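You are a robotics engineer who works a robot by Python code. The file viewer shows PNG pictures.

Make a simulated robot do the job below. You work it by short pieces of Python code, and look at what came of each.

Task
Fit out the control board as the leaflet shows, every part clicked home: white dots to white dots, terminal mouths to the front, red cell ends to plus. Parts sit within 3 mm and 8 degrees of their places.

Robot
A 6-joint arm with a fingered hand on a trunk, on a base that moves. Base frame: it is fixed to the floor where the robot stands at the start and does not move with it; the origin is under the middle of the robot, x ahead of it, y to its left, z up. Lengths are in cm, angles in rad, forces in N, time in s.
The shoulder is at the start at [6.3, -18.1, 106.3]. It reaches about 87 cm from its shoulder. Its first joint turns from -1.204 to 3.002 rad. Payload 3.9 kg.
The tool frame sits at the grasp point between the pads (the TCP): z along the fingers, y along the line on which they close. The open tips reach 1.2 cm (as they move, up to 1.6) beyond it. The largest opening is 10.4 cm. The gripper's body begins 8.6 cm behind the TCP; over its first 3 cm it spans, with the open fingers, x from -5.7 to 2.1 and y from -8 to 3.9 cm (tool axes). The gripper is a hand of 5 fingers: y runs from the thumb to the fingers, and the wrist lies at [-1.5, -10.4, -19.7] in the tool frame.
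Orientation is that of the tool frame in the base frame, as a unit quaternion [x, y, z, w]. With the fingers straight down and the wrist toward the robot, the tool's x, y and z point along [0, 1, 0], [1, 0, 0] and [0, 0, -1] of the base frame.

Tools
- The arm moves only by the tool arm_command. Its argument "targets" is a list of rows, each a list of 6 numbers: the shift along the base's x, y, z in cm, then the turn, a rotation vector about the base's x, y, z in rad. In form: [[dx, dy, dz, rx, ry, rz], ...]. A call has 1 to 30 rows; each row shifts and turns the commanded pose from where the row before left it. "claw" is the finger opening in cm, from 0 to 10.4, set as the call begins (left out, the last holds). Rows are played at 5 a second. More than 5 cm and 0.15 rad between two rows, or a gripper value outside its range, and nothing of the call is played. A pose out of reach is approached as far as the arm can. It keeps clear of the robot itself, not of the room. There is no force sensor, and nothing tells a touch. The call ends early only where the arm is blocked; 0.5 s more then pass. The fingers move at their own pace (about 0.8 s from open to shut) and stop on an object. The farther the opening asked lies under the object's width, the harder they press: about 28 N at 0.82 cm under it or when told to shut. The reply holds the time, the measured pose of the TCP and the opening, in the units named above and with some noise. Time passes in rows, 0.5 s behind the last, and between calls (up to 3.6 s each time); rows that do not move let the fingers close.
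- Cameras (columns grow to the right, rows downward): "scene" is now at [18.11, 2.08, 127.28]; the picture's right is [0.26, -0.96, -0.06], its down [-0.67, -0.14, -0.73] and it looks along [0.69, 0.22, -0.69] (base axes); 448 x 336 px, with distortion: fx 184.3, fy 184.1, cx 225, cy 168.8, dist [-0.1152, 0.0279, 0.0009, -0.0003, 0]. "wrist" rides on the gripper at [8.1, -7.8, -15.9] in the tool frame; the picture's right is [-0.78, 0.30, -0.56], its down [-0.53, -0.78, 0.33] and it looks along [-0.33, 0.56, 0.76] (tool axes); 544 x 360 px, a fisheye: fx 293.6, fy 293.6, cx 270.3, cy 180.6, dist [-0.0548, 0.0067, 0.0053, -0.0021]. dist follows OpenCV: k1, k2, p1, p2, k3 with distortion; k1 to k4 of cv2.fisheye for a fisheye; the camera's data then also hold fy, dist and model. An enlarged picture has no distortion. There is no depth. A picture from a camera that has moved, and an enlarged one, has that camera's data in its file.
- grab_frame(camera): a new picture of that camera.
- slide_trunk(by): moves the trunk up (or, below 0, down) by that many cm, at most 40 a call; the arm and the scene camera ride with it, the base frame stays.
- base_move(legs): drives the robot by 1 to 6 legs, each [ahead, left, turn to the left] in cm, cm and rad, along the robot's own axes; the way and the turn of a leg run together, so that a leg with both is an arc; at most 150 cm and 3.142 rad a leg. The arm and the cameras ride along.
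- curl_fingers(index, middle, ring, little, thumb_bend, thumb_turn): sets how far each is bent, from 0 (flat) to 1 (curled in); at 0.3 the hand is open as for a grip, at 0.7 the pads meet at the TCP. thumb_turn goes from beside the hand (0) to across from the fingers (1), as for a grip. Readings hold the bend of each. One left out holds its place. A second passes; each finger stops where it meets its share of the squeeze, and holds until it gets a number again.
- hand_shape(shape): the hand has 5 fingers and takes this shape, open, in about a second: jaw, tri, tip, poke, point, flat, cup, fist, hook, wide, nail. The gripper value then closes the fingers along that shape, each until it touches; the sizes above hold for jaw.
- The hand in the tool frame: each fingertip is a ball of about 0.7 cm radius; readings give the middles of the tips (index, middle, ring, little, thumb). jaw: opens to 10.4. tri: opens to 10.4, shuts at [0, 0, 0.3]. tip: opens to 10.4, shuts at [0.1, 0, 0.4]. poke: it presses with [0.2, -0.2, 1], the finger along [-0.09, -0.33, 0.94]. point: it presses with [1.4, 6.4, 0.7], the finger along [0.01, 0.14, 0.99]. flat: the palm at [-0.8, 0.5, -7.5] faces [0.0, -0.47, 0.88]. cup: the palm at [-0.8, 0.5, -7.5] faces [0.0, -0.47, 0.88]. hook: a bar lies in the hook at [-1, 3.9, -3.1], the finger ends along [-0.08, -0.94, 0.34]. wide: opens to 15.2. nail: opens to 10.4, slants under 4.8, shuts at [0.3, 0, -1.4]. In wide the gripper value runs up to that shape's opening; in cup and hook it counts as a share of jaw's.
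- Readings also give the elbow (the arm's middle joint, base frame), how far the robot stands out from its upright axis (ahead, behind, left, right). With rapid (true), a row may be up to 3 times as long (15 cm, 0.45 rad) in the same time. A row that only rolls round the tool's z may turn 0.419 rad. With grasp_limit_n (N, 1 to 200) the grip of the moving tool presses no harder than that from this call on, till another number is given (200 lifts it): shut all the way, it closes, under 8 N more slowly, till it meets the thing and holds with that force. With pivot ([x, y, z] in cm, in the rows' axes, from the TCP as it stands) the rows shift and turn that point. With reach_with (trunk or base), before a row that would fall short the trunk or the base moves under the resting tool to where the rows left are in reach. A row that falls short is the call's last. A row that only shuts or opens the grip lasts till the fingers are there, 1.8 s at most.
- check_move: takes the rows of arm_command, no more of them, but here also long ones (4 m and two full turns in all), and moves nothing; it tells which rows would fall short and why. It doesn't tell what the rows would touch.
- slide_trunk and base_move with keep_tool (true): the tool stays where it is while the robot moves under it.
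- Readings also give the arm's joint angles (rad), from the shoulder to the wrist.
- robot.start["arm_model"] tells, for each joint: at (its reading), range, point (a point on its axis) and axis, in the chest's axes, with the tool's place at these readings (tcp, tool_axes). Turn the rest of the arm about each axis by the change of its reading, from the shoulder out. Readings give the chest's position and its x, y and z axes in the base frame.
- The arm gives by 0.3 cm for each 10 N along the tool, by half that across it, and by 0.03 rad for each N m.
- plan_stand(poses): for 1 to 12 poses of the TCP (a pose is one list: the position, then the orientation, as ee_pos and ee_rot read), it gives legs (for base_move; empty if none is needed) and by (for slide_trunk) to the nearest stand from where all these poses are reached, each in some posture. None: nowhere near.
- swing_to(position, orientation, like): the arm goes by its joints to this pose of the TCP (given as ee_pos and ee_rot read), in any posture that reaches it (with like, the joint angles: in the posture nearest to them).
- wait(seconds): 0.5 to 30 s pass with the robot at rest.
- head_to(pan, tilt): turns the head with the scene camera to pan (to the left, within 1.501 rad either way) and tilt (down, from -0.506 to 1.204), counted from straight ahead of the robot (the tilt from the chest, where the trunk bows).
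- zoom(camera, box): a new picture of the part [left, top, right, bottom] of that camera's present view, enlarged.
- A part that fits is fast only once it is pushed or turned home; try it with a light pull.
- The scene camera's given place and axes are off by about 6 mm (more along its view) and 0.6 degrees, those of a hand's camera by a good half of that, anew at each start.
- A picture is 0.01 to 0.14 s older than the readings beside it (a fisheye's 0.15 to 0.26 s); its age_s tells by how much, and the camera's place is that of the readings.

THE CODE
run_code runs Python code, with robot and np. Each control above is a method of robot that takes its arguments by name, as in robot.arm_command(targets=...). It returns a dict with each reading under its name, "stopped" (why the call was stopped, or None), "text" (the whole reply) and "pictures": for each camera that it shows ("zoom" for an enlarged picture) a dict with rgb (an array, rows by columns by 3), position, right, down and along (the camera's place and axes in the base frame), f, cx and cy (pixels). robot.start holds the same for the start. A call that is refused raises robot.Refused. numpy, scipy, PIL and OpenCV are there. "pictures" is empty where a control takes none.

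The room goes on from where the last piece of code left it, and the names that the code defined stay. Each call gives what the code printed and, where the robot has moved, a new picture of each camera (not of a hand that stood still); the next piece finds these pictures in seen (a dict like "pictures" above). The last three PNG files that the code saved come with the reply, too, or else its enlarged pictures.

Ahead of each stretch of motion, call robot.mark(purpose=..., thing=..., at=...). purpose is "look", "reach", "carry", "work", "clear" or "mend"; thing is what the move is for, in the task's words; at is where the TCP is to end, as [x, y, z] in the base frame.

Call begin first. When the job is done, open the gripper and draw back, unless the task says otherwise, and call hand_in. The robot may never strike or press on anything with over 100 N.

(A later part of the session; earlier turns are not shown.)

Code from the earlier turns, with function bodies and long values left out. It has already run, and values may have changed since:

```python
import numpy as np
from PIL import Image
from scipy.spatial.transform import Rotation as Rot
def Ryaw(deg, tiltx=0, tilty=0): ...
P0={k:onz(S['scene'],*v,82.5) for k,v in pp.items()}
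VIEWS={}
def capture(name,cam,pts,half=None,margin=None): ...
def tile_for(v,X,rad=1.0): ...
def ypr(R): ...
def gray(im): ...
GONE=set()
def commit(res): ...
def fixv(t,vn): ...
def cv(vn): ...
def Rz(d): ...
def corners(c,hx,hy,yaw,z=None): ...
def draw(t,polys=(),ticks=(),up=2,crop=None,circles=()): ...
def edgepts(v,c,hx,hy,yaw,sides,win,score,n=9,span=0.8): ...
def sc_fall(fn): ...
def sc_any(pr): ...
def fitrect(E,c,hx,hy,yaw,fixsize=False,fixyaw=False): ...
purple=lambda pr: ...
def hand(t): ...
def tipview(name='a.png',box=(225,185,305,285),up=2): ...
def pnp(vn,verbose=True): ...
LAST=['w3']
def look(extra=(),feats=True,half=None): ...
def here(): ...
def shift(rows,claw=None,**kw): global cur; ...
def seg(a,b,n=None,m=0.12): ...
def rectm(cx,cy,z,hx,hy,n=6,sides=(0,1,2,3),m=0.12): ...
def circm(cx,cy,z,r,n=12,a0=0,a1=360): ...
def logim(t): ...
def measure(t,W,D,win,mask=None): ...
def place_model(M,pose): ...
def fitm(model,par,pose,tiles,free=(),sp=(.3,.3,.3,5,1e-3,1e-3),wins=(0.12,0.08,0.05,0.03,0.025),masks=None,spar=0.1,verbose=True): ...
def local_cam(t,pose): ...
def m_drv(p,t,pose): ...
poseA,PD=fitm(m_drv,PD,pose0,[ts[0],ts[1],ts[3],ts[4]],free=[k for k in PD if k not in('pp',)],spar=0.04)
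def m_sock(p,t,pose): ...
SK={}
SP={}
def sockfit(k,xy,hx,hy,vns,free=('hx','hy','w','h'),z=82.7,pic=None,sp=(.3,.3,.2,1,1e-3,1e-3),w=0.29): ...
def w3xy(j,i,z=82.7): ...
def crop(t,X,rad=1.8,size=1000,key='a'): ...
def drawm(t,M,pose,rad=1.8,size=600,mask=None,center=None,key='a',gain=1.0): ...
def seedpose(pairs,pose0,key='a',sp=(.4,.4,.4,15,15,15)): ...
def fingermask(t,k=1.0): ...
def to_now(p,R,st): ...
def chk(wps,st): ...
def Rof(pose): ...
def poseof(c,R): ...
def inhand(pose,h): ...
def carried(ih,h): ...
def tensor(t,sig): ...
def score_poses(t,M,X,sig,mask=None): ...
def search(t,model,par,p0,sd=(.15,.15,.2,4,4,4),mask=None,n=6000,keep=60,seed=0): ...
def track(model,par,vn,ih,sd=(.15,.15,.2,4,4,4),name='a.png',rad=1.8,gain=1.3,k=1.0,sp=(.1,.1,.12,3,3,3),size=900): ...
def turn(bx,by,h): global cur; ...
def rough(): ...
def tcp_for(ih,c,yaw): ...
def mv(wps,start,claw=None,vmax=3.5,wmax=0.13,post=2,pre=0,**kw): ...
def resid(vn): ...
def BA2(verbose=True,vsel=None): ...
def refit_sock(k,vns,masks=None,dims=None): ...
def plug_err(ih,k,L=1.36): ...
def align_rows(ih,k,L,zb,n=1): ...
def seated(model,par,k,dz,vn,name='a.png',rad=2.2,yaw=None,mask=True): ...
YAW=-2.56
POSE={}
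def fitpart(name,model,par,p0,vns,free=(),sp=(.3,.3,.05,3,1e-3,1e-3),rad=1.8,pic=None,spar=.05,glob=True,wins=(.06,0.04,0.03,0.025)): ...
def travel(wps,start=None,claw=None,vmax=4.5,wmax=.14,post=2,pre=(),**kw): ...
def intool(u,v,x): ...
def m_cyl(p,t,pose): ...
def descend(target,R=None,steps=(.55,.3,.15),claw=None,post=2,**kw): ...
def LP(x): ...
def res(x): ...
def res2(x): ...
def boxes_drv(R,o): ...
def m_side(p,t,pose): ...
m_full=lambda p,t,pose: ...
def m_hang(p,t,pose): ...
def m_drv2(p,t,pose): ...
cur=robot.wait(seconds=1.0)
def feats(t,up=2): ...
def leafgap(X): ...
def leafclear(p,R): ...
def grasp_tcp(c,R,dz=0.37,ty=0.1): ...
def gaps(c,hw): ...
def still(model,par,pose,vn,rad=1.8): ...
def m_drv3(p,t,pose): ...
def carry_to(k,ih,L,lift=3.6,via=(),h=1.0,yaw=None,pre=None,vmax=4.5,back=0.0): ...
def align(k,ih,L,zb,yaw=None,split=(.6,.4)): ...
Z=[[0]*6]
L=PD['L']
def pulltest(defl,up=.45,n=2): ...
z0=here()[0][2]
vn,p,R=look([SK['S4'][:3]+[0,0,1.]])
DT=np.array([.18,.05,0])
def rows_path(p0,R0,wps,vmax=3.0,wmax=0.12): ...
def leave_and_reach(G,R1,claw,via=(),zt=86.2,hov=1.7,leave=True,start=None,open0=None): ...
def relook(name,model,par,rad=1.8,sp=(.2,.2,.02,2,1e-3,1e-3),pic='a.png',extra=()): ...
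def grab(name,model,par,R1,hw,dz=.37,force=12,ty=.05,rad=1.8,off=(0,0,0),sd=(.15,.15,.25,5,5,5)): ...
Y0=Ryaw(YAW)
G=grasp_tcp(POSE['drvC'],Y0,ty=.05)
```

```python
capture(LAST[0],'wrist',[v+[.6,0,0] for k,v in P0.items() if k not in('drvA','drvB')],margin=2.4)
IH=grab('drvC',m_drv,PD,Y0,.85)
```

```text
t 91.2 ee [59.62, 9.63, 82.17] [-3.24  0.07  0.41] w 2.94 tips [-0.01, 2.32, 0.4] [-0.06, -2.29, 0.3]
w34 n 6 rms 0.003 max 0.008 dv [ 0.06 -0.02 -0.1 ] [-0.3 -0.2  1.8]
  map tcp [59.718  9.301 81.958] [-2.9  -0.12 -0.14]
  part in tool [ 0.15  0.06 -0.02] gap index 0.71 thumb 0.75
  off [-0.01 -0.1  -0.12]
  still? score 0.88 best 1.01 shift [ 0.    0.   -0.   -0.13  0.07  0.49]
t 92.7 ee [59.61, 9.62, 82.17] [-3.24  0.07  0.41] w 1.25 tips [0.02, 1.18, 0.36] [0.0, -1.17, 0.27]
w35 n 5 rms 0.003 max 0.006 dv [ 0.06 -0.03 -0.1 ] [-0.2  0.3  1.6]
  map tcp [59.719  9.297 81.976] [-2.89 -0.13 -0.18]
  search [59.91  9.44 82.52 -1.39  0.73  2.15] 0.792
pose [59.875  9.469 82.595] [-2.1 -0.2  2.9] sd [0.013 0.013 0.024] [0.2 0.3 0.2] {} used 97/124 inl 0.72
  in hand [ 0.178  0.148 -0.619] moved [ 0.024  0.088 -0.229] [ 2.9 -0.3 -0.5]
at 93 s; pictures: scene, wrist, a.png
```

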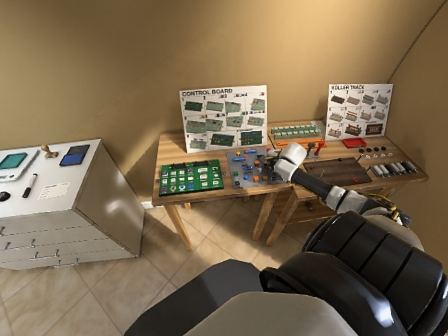

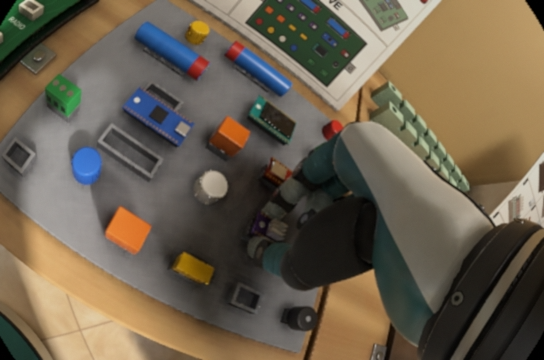

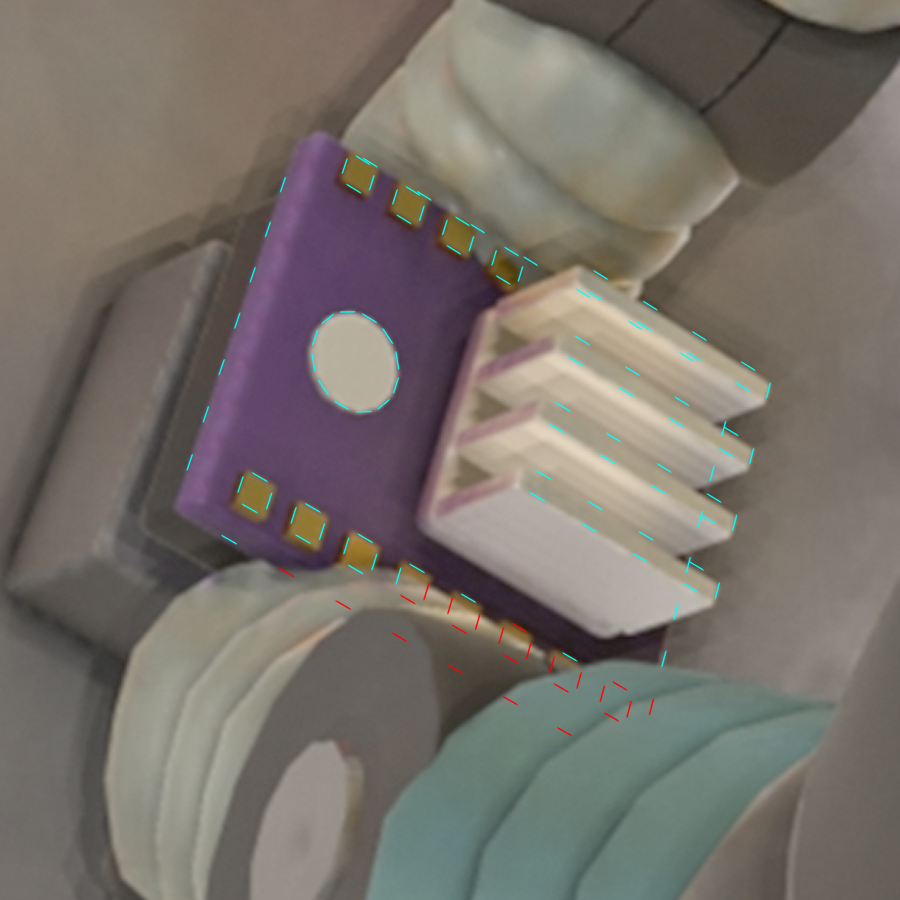

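```python
def hover_align(k,model,par,ih,L,rad=2.2,yaw=None,sd=(.1,.1,.12,4,4,4),zb=.3):
    vn,p,R=look([SK[k][:3]+[0,0,L+1],SK[k][:3]]);pz,ih=track(model,par,vn,ih,sd=sd,rad=rad,name='b.png',size=700);e,pz=plug_err(ih,k,L)
    if np.abs(e[:2]).max()>.7 or e[2]>-.45: raise RuntimeError('large offset')
    shift(align(k,ih,L,zb,yaw)+Z*2)
    vn,p,R=look([SK[k][:3]+[0,0,L],SK[k][:3]]);pz,ih=track(model,par,vn,ih,sd=(.05,.05,.05,2,2,2),rad=rad);e,pz=plug_err(ih,k,L)
    return ih,e
robot.mark(purpose='carry',thing='third driver',at=SK['S2'][:3].tolist())
carry_to('S2',IH,L,lift=3.3,via=[((61.5,24,86.0),Y0)])
IH,e=hover_align('S2',m_drv,PD,IH,L)
```

```text
t 96.8 ee [65.52, 53.4, 84.45] [-3.47 -3.02  0.64] w 1.25 tips [0.02, 1.18, 0.36] [0.19, -1.2, 0.31]
  q [ 0.58 -0.24  0.    1.12 -0.6  -1.11  0.66]
w36 n 18 rms 0.005 max 0.012 dv [-0.04  0.12 -0.17] [-1.4 -3.2  0.2]
  map tcp [65.615 52.856 84.502] [-3.24 -3.03  0.27]
  search [65.77 53.02 85.1  -1.34  0.62 -1.44] 0.774
pose [65.748 53.044 85.133] [-2.   0.9 -0.5] sd [0.015 0.014 0.025] [0.2 0.3 0.2] {} used 98/124 inl 0.76
  in hand [ 0.2    0.155 -0.622] moved [ 0.022  0.007 -0.003] [-0.5  0.7 -0.4]
  plug bottom to socket top [ 0.078 -0.055 -1.081] yaw err -0.5 tilt [ 0.9 -0.5]
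t 97.7 ee [65.7, 53.1, 83.82] [-3.98 -2.18 -0.16] w 1.25 tips [0.02, 1.18, 0.36] [0.19, -1.2, 0.31]
w37 n 15 rms 0.004 max 0.011 dv [0.03 0.13 0.05] [-1.2 -2.1 -1.2]
  map tcp [65.73  52.724 83.589] [-3.74 -2.14 -0.64]
  search [65.88 52.92 84.21 -2.2  -0.15 -0.23] 0.794
pose [65.876 52.919 84.213] [-2.5 -0.1  0.3] sd [0.014 0.014 0.024] [0.2 0.3 0.2] {} used 100/124 inl 0.77
  in hand [ 0.198  0.157 -0.619] moved [-0.002  0.002  0.003] [-0.  -0.1 -0. ]
  plug bottom to socket top [-0.03   0.094 -0.161] yaw err -0.0 tilt [-0.1  0.3]
at 98 s; pictures: scene, wrist, b.png, a.png
```

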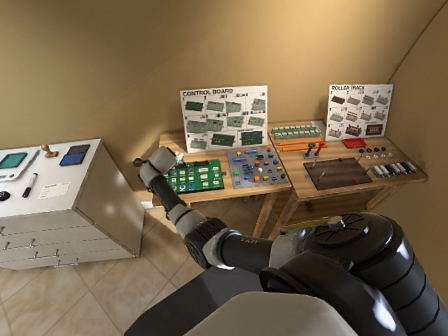

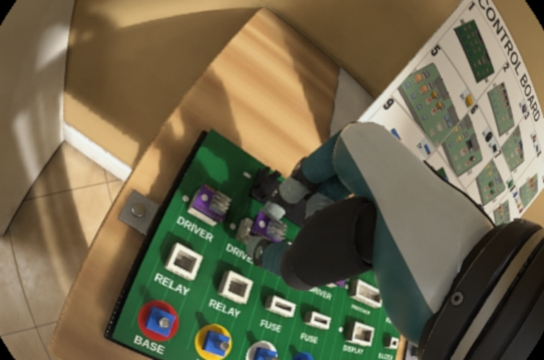

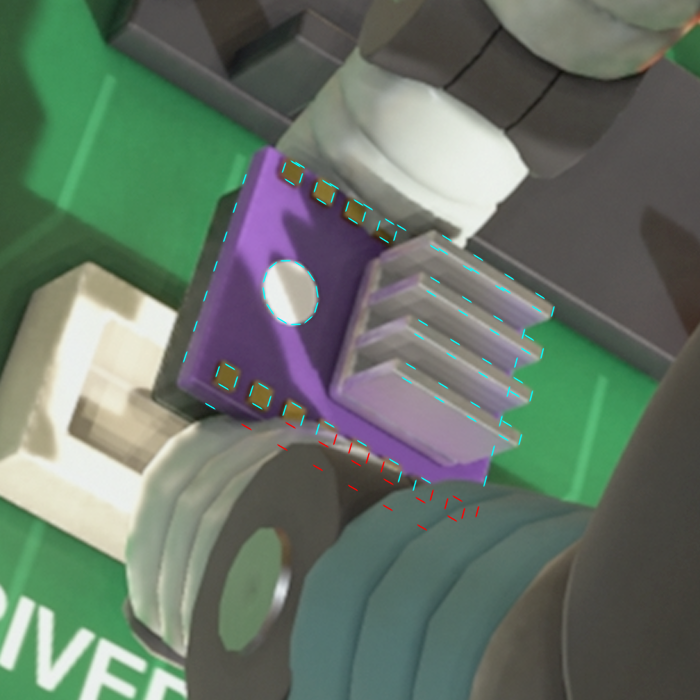

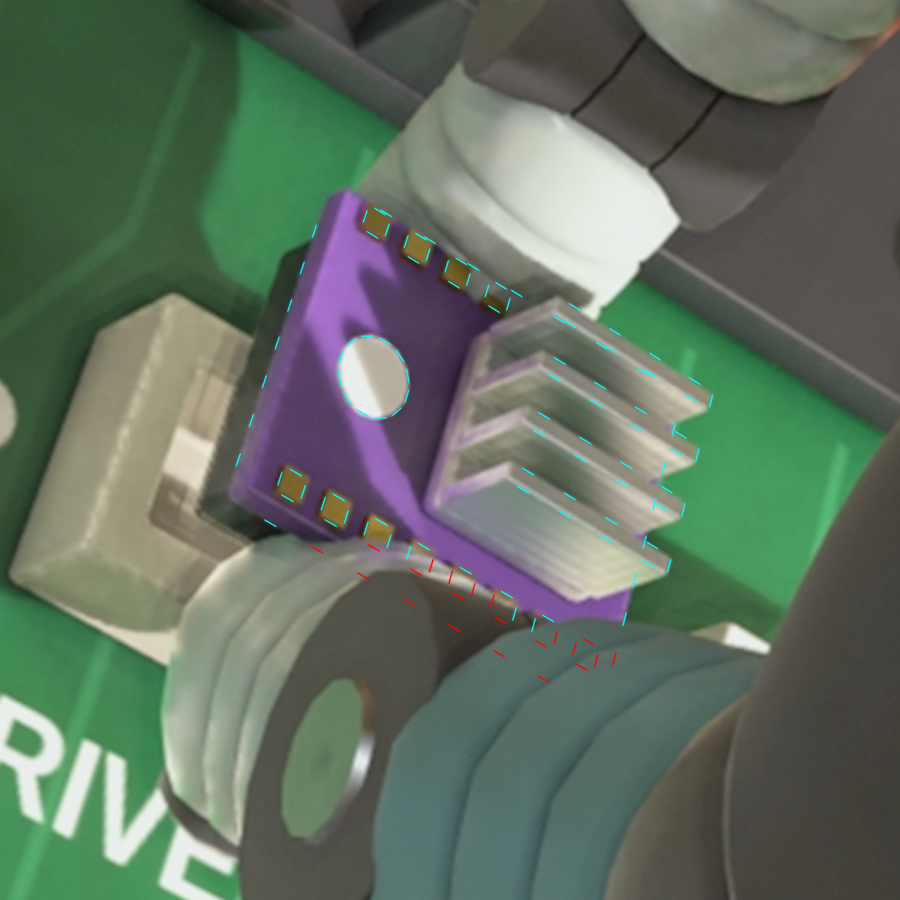

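```python
def insert(k,model,par,ih,e,L,top,depth=.4,push=.6,rad=2.2,name='part',yaw=None,thr=.12):
    """top: home height of the part's reference above the socket top"""
    d=-e[2]+depth
    shift([[e[0],e[1],0],[0,0,0],[0,0,-d/2],[0,0,-d/2]]+Z*2);zc=here()[0][2]-d
    vn,p,R=look([SK[k][:3]+[0,0,top+.3]]);pz,ih=track(model,par,vn,ih,sd=(.08,.08,.12,3,3,3),rad=rad,name='b.png',size=700);e,pz=plug_err(ih,k,L)
    lag=p[2]-zc;print('  lag %.2f'%lag)
    if e[2]<thr or np.abs(pz[4:]).max()>6: raise RuntimeError('plug not in')
    d=pz[2]-(SK[k][2]+top)+push-lag
    robot.mark(purpose='work',thing=name,at=(p-[0,0,pz[2]-(SK[k][2]+top)]).tolist())
    shift([[0,0,-d/3]]*3+Z*2);zc-=d
    vn,p,R=look([SK[k][:3]+[0,0,top]]);lag=p[2]-zc;print('  lag %.2f'%lag);pz=seated(model,par,k,top,vn,rad=rad,yaw=yaw)
    return lag,pz
def finish(k,model,par,top,lag,name,rad=2.2,yaw=None,up=.45):
    p,R=here();robot.mark(purpose='clear',thing=name,at=(p+[0,0,3]).tolist());pulltest(lag,up)
    vn,p2,R=look([SK[k][:3]+[0,0,top]]);print('  hand rose %.2f'%(p2[2]-p[2]));return seated(model,par,k,top,vn,rad=rad,name='c.png',yaw=yaw)
lag,pz=insert('S2',m_drv,PD,IH,e,L,.695,name='third driver')
if abs(pz[2]-83.383)<.04 and np.abs(pz[4:]).max()<2: finish('S2',m_drv,PD,.695,lag,'third driver')
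```

```text
t 99.0 ee [65.71, 53.32, 83.44] [-3.97 -2.27 -0.08] w 1.26 tips [0.02, 1.18, 0.36] [0.19, -1.2, 0.31]
w38 n 15 rms 0.005 max 0.012 dv [0.09 0.01 0.03] [-2.8 -2.6 -0.7]
  map tcp [65.808 52.897 83.286] [-3.76 -2.34 -0.57]
  search [65.94 53.1  83.95 -2.44 -0.38 -0.12] 0.828
pose [65.944 53.095 83.948] [-2.9 -0.7  0.2] sd [0.014 0.014 0.023] [0.2 0.3 0.2] {} used 95/124 inl 0.78
  in hand [ 0.202  0.15  -0.658] moved [ 0.004 -0.007 -0.039] [ 0.1 -0.7  0.3]
  plug bottom to socket top [-0.1   -0.068  0.103] yaw err 0.3 tilt [-0.7  0.2]
  lag 0.26
Traceback (most recent call last):
  File "code100", line 17, in <module>
    lag,pz=insert('S2',m_drv,PD,IH,e,L,.695,name='third driver')
           ~~~~~~^^^^^^^^^^^^^^^^^^^^^^^^^^^^^^^^^^^^^^^^^^^^^^^
  File "code100", line 8, in insert
    if e[2]<thr or np.abs(pz[4:]).max()>6: raise RuntimeError('plug not in')
                                           ^^^^^^^^^^^^^^^^^^^^^^^^^^^^^^^^^
RuntimeError: plug not in
at 99 s; pictures: scene, wrist, b.png
```

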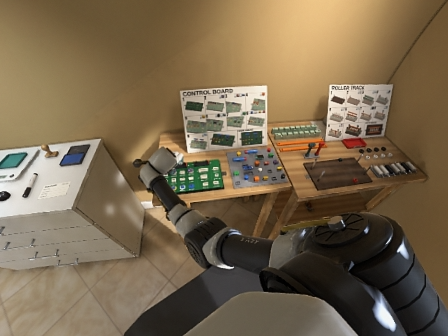

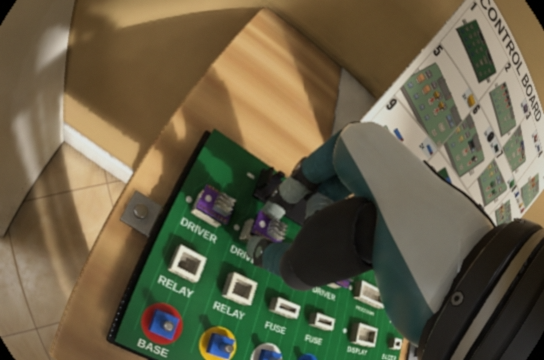

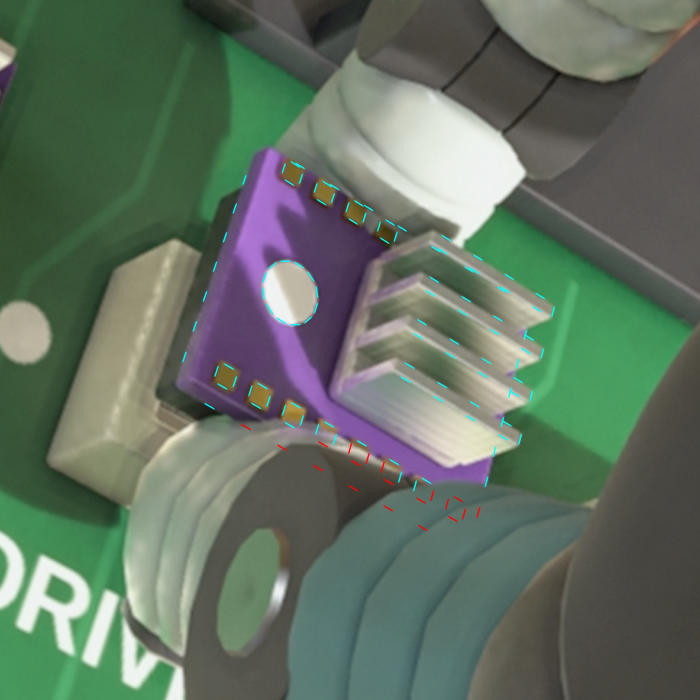

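```python
k='S2'
vn,p,R=look([SK[k][:3]+[0,0,1.0]]);pz,IH2=track(m_drv3,PD,vn,IH,sd=(.08,.08,.12,3,3,3),rad=2.2,name='b.png',size=900);e,pz=plug_err(IH2,k,L)
t=tile_for(cv(vn),pz[:3],2.2)
im=drawm(t,m_sock(SP[k],t,SK[k]),SK[k],1.6,900,center=SK[k][:3]+[0,0,.2],gain=1.6);Image.fromarray(im).save('a.png')
print(cur['text'])
```

```text
w39 n 15 rms 0.005 max 0.012 dv [0.09 0.01 0.03] [-2.8 -2.6 -0.7]
  map tcp [65.808 52.896 83.286] [-3.76 -2.35 -0.57]
  search [65.98 53.07 83.9  -2.33 -0.14 -0.46] 0.8
pose [65.947 53.097 83.946] [-2.7 -0.1  0.2] sd [0.012 0.011 0.021] [0.2 0.1 0.2] {} used 112/148 inl 0.71
  in hand [ 0.204  0.152 -0.656] moved [ 0.006 -0.005 -0.036] [ 0.  -0.1  0.2]
  plug bottom to socket top [-0.105 -0.084  0.106] yaw err 0.2 tilt [-0.1  0.2]
time_s: 99.0
ee_pos: [65.71, 53.32, 83.44]
ee_rot: [0.731, 0.682, 0.014, 0.014]
width: 1.26
shape: tip
bend: [0.66, 1.0, 1.0, 1.0, 0.66, 1.0]
fingertips: [[0.02, 1.18, 0.36], [-0.77, -0.17, -5.91], [-2.54, -0.43, -6.53], [-3.74, -0.47, -7.03], [0.19, -1.2, 0.31]]
joint angles: [0.595, -0.234, 0.0, 1.058, -0.616, -1.086, 0.691]
elbow: [25.4, 41.6, 101.15]
joints allow a turn about the tool's z of: [0.873, -1.745]
trunk travel left (down, up): [-36.9, 8.8]
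robot x, y, heading: [2.05, 42.46, 0.419]
stands out: [66.9, 29.4, 28.4, 28.4]
chest position: [-0.43, 41.48, 126.6]
chest axes: [[0.9146, 0.4036, -0.023], [-0.4037, 0.9149, 0.0014], [0.0216, 0.008, 0.9997]]
head pan, tilt: [-0.599, 0.848]
at 99 s; pictures: b.png, a.png
```

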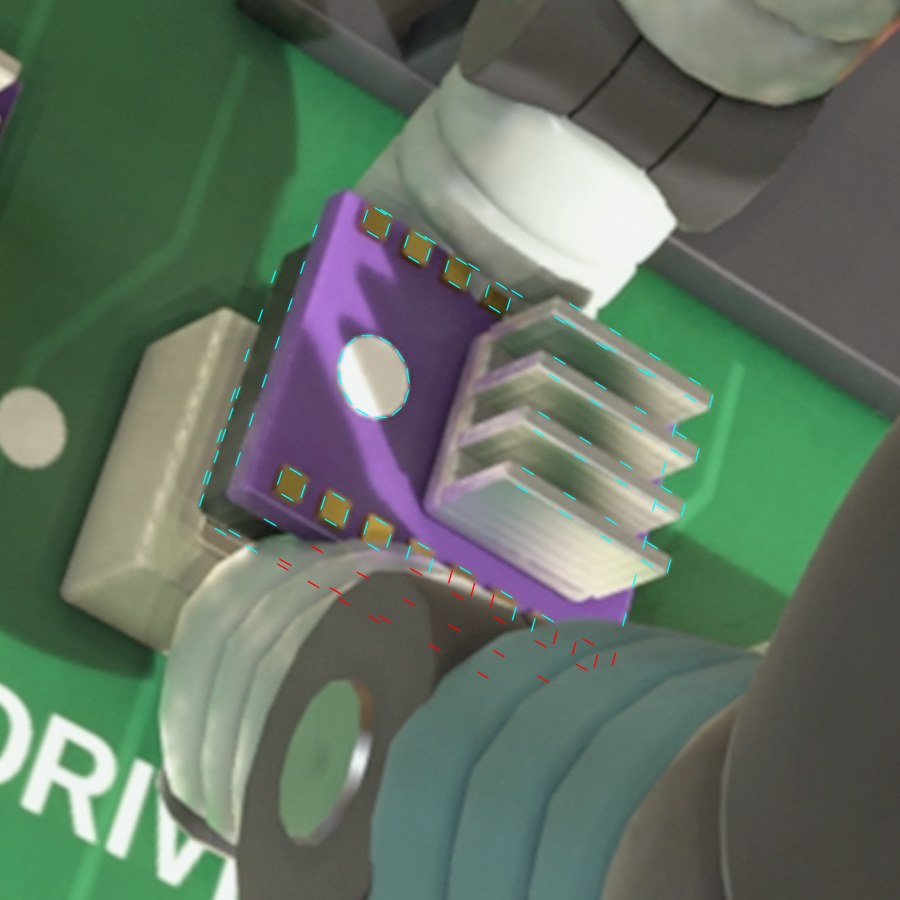

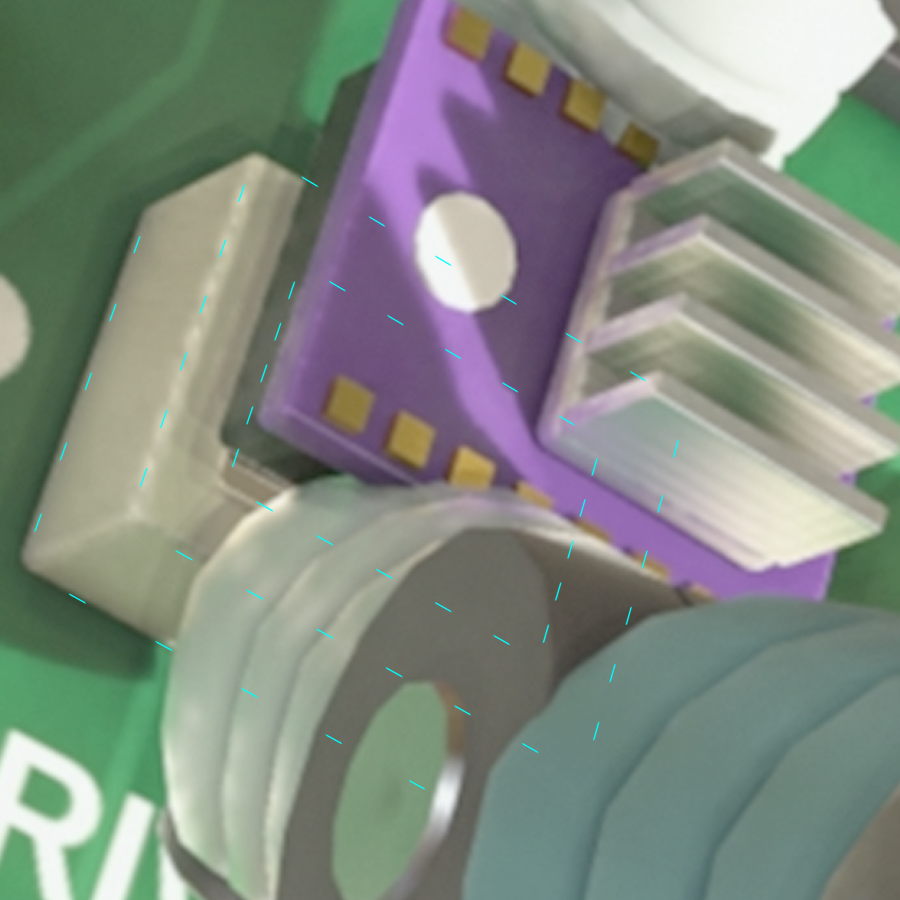

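```python
IH=IH2
robot.mark(purpose='mend',thing='driver',at=[65.74,52.80,83.0])
zc=83.286-0.26
shift([[0,0,.24],[-.07,-.10,0],[0,0,0],[0,0,-.15],[0,0,-.15]]+Z*2);zc-=0.06
vn,p,R=look([SK[k][:3]+[0,0,1.0]]);pz,IH2=track(m_drv3,PD,vn,IH,sd=(.08,.08,.12,3,3,3),rad=2.2,name='b.png',size=800);e,pz=plug_err(IH2,k,L);print('lag',p[2]-zc)
```

```text
t 100.5 ee [65.63, 53.11, 83.26] [-3.98 -2.18 -0.16] w 1.26 tips [0.02, 1.18, 0.36] [0.19, -1.2, 0.31]
w40 n 15 rms 0.005 max 0.012 dv [0.04 0.03 0.13] [-2.8 -2.7 -0.7]
  map tcp [65.713 52.765 83.076] [-3.74 -2.2  -0.58]
  search [65.89 52.94 83.67 -2.29  0.54 -0.09] 0.777
pose [65.861 52.961 83.719] [-2.5  0.5  0.2] sd [0.011 0.01  0.019] [0.2 0.1 0.2] {} used 114/148 inl 0.79
  in hand [ 0.201  0.16  -0.639] moved [-0.003  0.007  0.017] [-0.1  0.6 -0.1]
  plug bottom to socket top [-0.018  0.038  0.333] yaw err -0.0 tilt [0.5 0.2]
lag 0.1100050720764898
at 101 s; pictures: scene, wrist, b.png
```

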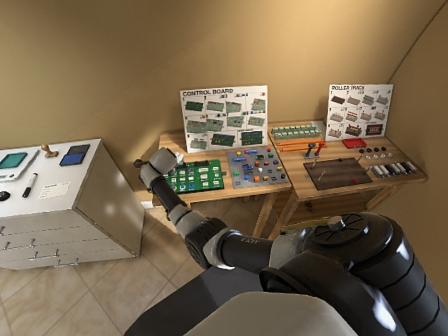

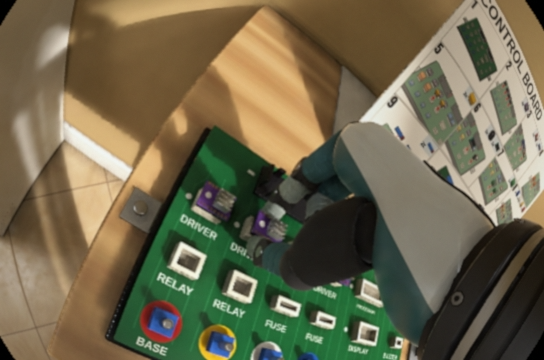

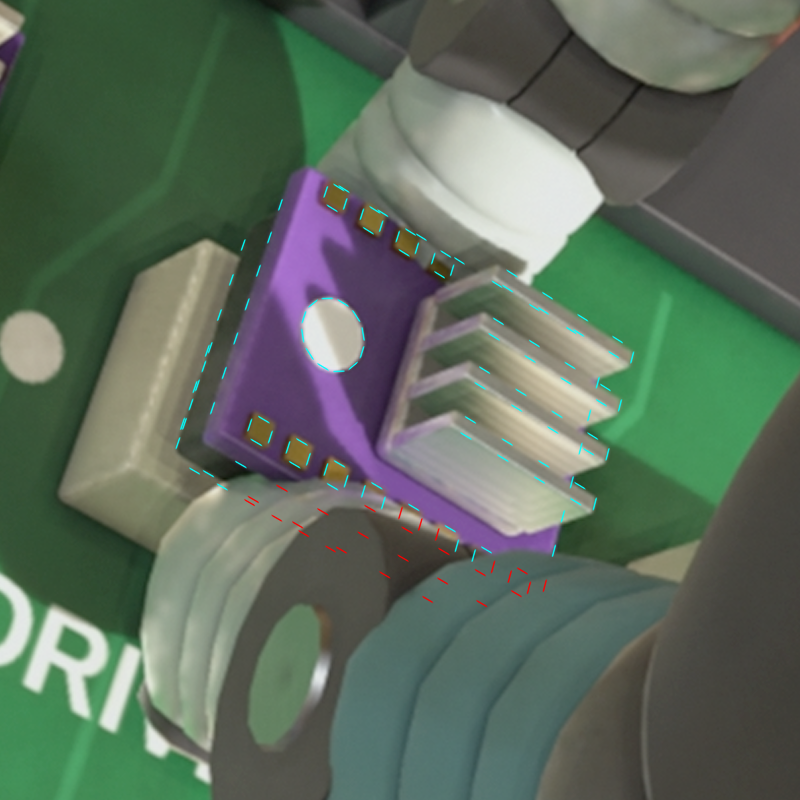

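```python
IH=IH2;top=0.695;lag=p[2]-zc
d=pz[2]-(SK[k][2]+top)+0.6-lag
robot.mark(purpose='work',thing='driver',at=(p-[0,0,pz[2]-(SK[k][2]+top)]).tolist())
shift([[0,0,-d/3]]*3+Z*2);zc-=d
vn,p,R=look([SK[k][:3]+[0,0,top]]);lag=p[2]-zc;print('lag',lag);pz=seated(m_drv,PD,k,top,vn)
if abs(pz[2]-SK[k][2]-top)<0.08: finish(k,m_drv,PD,top,lag,'driver')
```

```text
t 101.6 ee [65.7, 53.2, 82.85] [-4.14 -2.27 -0.08] w 1.26 tips [0.02, 1.18, 0.36] [0.02, -1.15, 0.21]
w41 n 15 rms 0.004 max 0.013 dv [-0.01  0.1   0.04] [ 0.1 -0.5  2.1]
  map tcp [65.684 52.77  82.687] [-3.76 -2.47 -0.54]
lag 0.5429550178677118
pose [65.84  53.011 83.388] [-2.5 -1.1 -0.3] sd [0.004 0.004 0.006] [0.2 0.2 0.2] {} used 96/124 inl 0.71
  S2 top above socket 0.696  (score 0.82)
t 103.3 ee [65.61, 53.16, 83.25] [-3.98 -2.18 -0.32] w 1.18 tips [-0.04, 1.44, 0.4] [0.02, -1.29, 0.26]
w42 n 15 rms 0.004 max 0.011 dv [0.06 0.13 0.01] [-2.6 -2.2 -0.5]
  map tcp [65.687 52.734 83.194] [-3.73 -2.22 -0.62]
  hand rose 0.51
pose [65.847 53.02  83.812] [-5.9  4.8  0.5] sd [0.004 0.004 0.007] [0.2 0.3 0.2] {} used 88/124 inl 0.62
  S2 top above socket 1.120  (score 0.75)
at 103 s; pictures: scene, wrist, a.png, c.png
```

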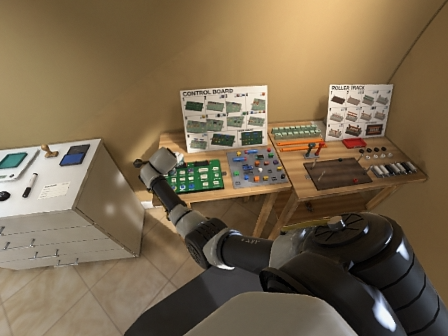

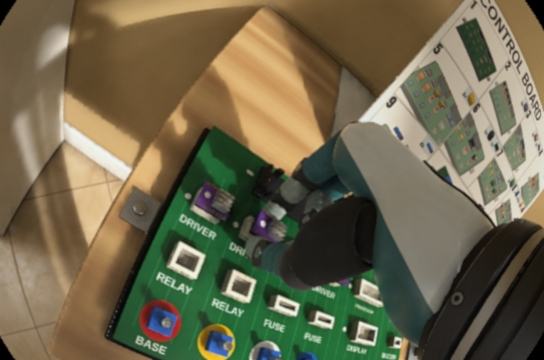

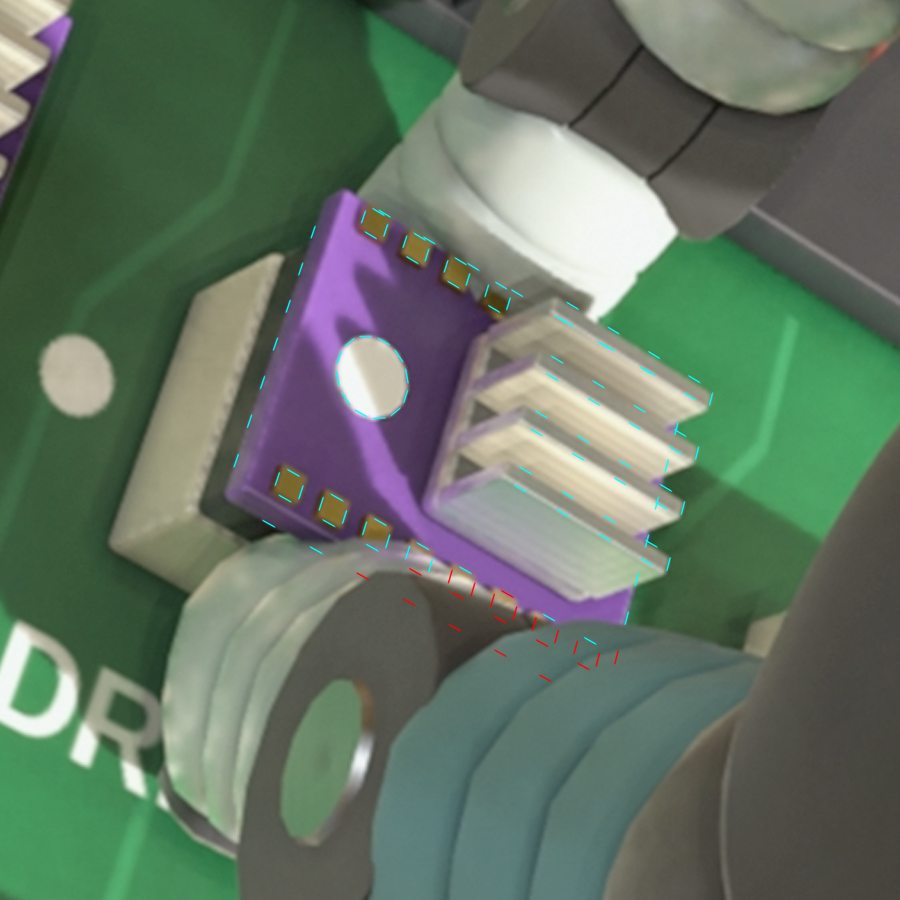

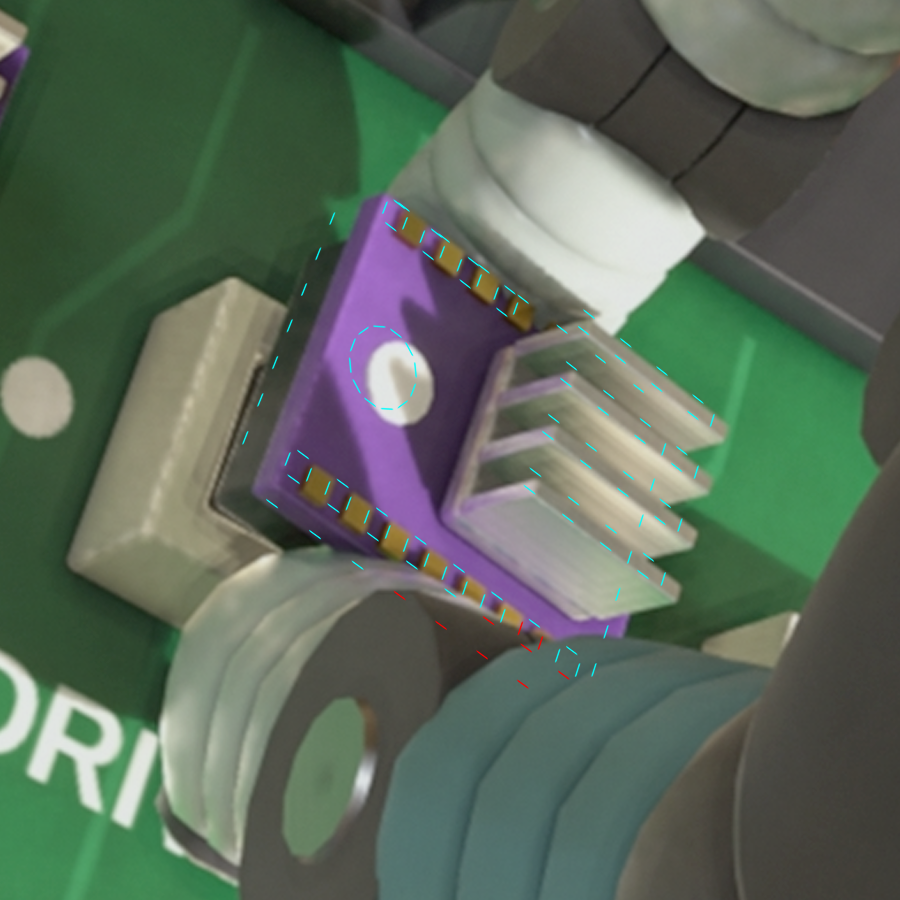

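```python
for i in range(3,43):
    v='w%d'%i
    if v in VIEWS:
        c=VIEWS[v]['cur'];p_,R_=hand(cv(v)['full'])
        if p_[1]>40: print(v,c['time_s'],p_.round(2),ypr(R_),c['width'],c['fingertips'][0],c['fingertips'][4])
pz,IH3=track(m_drv3,PD,'w42',IH,sd=(.15,.15,.12,5,8,5),rad=2.2,name='b.png',size=800);e,pz=plug_err(IH3,k,L)
```

```text
w9 37.9 [65.94 56.92 84.4 ] [-1.31 -4.02 -0.51] 1.3 [0.18, 1.19, 0.29] [0.01, -1.21, 0.24]
w10 38.8 [65.94 56.66 83.42] [-1.34 -3.91 -0.41] 1.3 [0.18, 1.19, 0.29] [0.01, -1.21, 0.24]
w11 39.9 [65.92 56.81 83.62] [-2.85 -3.9  -0.6 ] 1.3 [0.18, 1.19, 0.29] [0.01, -1.21, 0.24]
w12 41.4 [65.89 56.82 82.91] [-4.82 -1.86  0.52] 1.29 [0.18, 1.19, 0.29] [0.01, -1.21, 0.24]
w13 42.5 [65.87 56.87 82.67] [-4.8  -2.18  0.61] 1.29 [0.18, 1.19, 0.29] [-0.03, -1.08, 0.24]
w14 44.4 [65.88 56.84 83.12] [-4.82 -1.98  0.5 ] 1.36 [0.0, 1.41, 0.37] [0.09, -1.4, 0.29]
w15 47.7 [66.09 47.97 86.99] [-11.31  -1.93   0.4 ] 2.48 [0.16, 1.93, 0.44] [-0.01, -2.08, 0.23]
w27 79.8 [64.97 45.31 84.5 ] [ -3.14  -2.68 -21.55] 1.6 [0.09, 1.33, 0.32] [0.0, -1.08, 0.17]
w28 80.7 [65.33 45.42 83.73] [ -3.24  -1.51 -20.83] 1.6 [0.09, 1.33, 0.32] [0.0, -1.08, 0.17]
w29 82.1 [65.27 45.49 83.29] [ -3.27  -1.7  -20.83] 1.61 [0.09, 1.33, 0.32] [0.08, -1.09, 0.15]
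w30 82.9 [65.24 45.53 82.81] [ -3.28  -1.63 -20.8 ] 1.61 [0.09, 1.33, 0.32] [-0.05, -1.12, 0.2]
w31 83.8 [65.25 45.55 82.77] [ -3.38  -1.71 -20.71] 1.61 [0.09, 1.33, 0.32] [-0.05, -1.12, 0.2]
w32 85.7 [65.27 45.48 83.14] [ -3.24  -1.61 -20.83] 1.5 [0.08, 1.62, 0.36] [0.09, -1.23, 0.29]
w36 96.8 [65.61 52.86 84.5 ] [-3.24 -3.03  0.27] 1.25 [0.02, 1.18, 0.36] [0.19, -1.2, 0.31]
w37 97.7 [65.73 52.72 83.59] [-3.74 -2.14 -0.64] 1.25 [0.02, 1.18, 0.36] [0.19, -1.2, 0.31]
w38 99.0 [65.81 52.9  83.29] [-3.76 -2.34 -0.57] 1.26 [0.02, 1.18, 0.36] [0.19, -1.2, 0.31]
w39 99.0 [65.81 52.9  83.29] [-3.76 -2.35 -0.57] 1.26 [0.02, 1.18, 0.36] [0.19, -1.2, 0.31]
w40 100.5 [65.71 52.76 83.08] [-3.74 -2.2  -0.58] 1.26 [0.02, 1.18, 0.36] [0.19, -1.2, 0.31]
w41 101.6 [65.68 52.77 82.69] [-3.76 -2.47 -0.54] 1.26 [0.02, 1.18, 0.36] [0.02, -1.15, 0.21]
w42 103.3 [65.69 52.73 83.19] [-3.73 -2.22 -0.62] 1.18 [-0.04, 1.44, 0.4] [0.02, -1.29, 0.26]
  search [65.89 52.85 83.71 -5.01  4.77 -0.71] 0.846
pose [65.858 52.876 83.755] [-5.4  5.  -0.1] sd [0.012 0.011 0.02 ] [0.2 0.2 0.2] {} used 120/148 inl 0.78
  in hand [ 0.148  0.184 -0.555] moved [-0.053  0.024  0.083] [0.2 4.4 3. ]
  plug bottom to socket top [-0.022  0.016  0.291] yaw err 2.8 tilt [ 5.  -0.1]
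at 103 s; pictures: b.png
```

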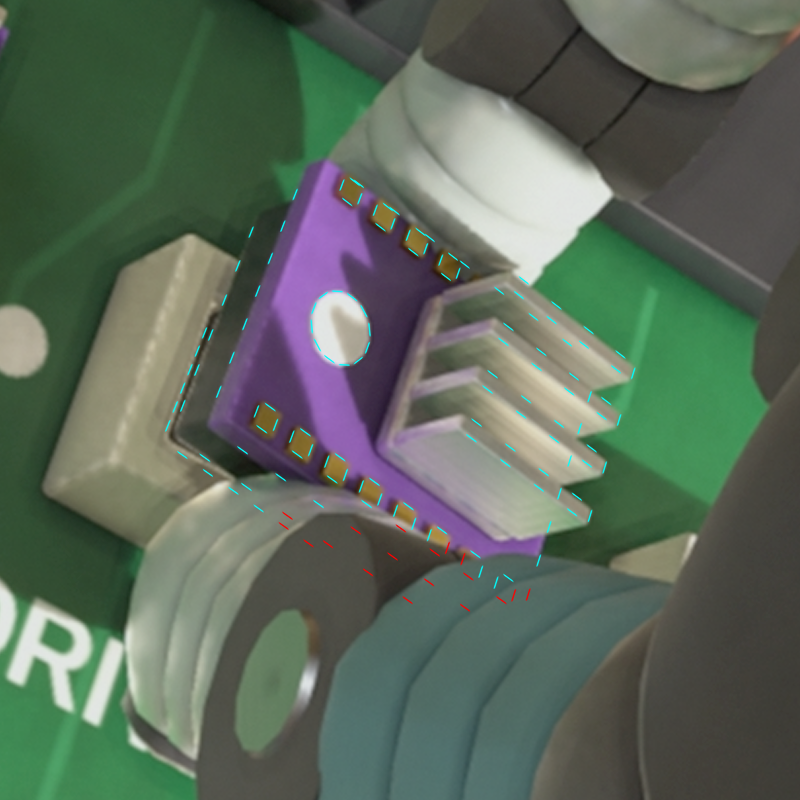

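```python
robot.mark(purpose='work',thing='driver',at=[65.69,52.8,82.7])
z0=here()[0][2]
shift([[0,0.05,-.22],[0,0,-.22]],claw=0,grasp_limit_n=2)
shift([[0,0,0]]+[[0,0,-.3]]*3+Z*2,claw=0,grasp_limit_n=14);zc=z0-.44-.9
vn,p,R=look([SK[k][:3]+[0,0,top]]);lag=p[2]-zc;print('lag',lag);pz=seated(m_drv,PD,k,top,vn)
```

```text
t 104.1 ee [65.59, 53.1, 82.98] [-3.98 -2.18 -0.32] w 1.24 tips [-0.03, 1.3, 0.41] [0.01, -1.29, 0.3]
t 105.4 ee [65.66, 53.21, 82.83] [-3.98 -2.51 -0.17] w 1.01 tips [0.15, 1.12, 0.38] [0.06, -1.2, 0.28]
w43 n 15 rms 0.005 max 0.013 dv [0.06 0.12 0.09] [-1.6 -0.7 -0.8]
  map tcp [65.775 52.892 82.712] [-3.73 -2.59 -0.42]
lag 0.8582664520654077
pose [65.852 53.024 83.392] [-2.9 -1.9  2.8] sd [0.004 0.004 0.006] [0.2 0.3 0.2] {} used 95/124 inl 0.69
  S2 top above socket 0.700  (score 0.78)
at 105 s; pictures: scene, wrist, a.png
```

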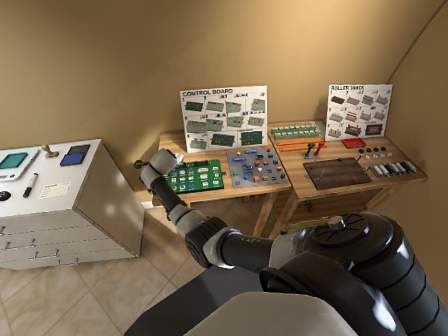

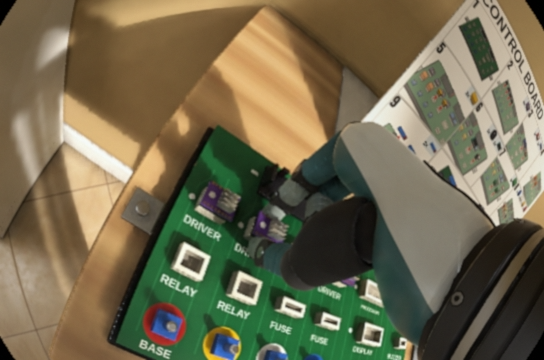

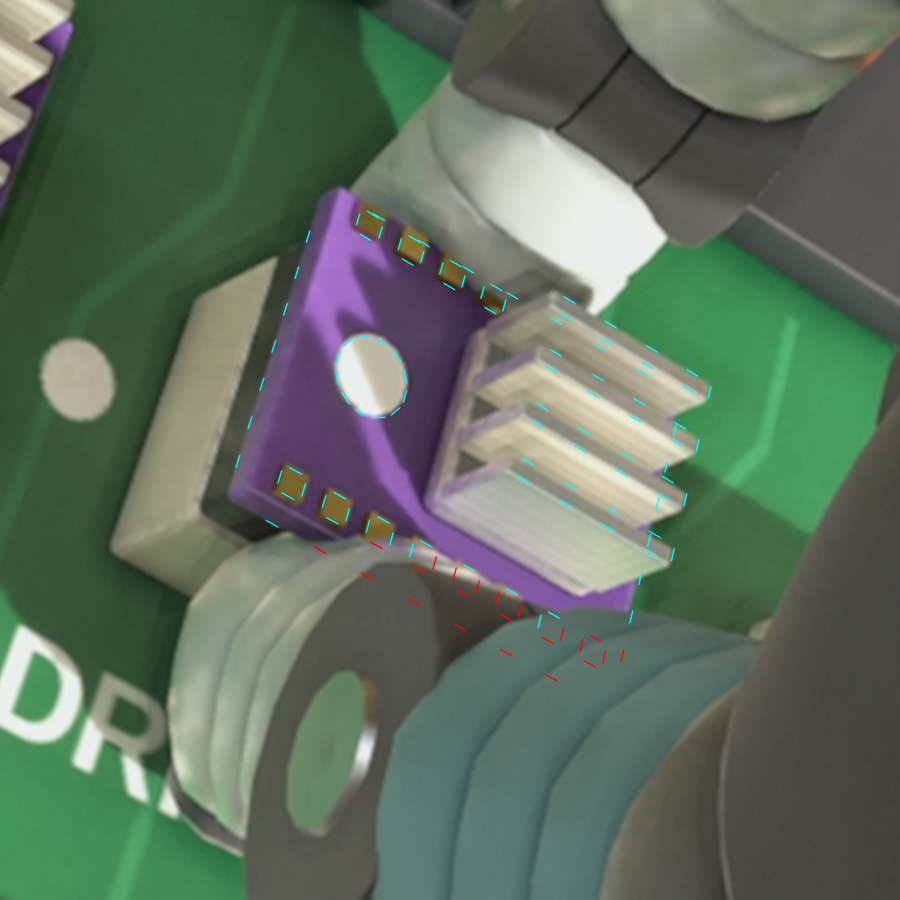

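```python
pz,_=track(m_drv3,PD,vn,inhand(pz,here()),sd=(.05,.05,.05,2,2,2),rad=2.2,name=None)
robot.mark(purpose='work',thing='driver',at=[65.69,52.8,83.1])
shift([[0,0,.4],[0,0,.4],[0,0,0]],claw=0,grasp_limit_n=2)
vn,p,R=look([SK[k][:3]+[0,0,top]]);pz=seated(m_drv,PD,k,top,vn,name='b.png')
shift([[0,0,.2],[0,0,.2]]+Z*2,claw=0,grasp_limit_n=2)
vn,p,R=look([SK[k][:3]+[0,0,top]]);pz=seated(m_drv,PD,k,top,vn,name='c.png')
```

```text
search [65.87 53.03 83.4  -1.58 -1.32  0.1 ] 0.763
pose [65.898 53.006 83.354] [-1.6 -1.7  0.1] sd [0.013 0.012 0.022] [0.2 0.2 0.2] {} used 103/142 inl 0.73
  in hand [ 0.119  0.145 -0.636] moved [-0.015  0.045  0.04 ] [-2.6  0.4 -1.2]
t 106.5 ee [65.65, 53.18, 82.81] [-3.98 -2.18 -0.16] w 1.02 tips [0.17, 1.3, 0.41] [0.16, -1.22, 0.29]
w44 n 15 rms 0.004 max 0.010 dv [0.12 0.04 0.12] [-0.5 -2.  -1.5]
  map tcp [65.742 52.816 82.741] [-3.74 -2.24 -0.57]
pose [65.853 53.025 83.426] [-4.  -0.9  1.8] sd [0.004 0.004 0.007] [0.2 0.2 0.2] {} used 103/124 inl 0.67
  S2 top above socket 0.734  (score 0.85)
t 107.4 ee [65.71, 53.14, 83.03] [-3.98 -2.18 -0.16] w 0.95 tips [0.05, 1.27, 0.42] [0.06, -1.32, 0.37]
w45 n 15 rms 0.005 max 0.013 dv [0.07 0.11 0.  ] [-2.2 -3.4 -1. ]
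  map tcp [65.697 52.8   82.947] [-3.73 -2.21 -0.61]
pose [65.843 53.015 83.502] [-2.8  3.6 -1.8] sd [0.004 0.004 0.007] [0.2 0.3 0.2] {} used 88/124 inl 0.55
  S2 top above socket 0.811  (score 0.80)
at 107 s; pictures: scene, wrist, b.png, c.png
```

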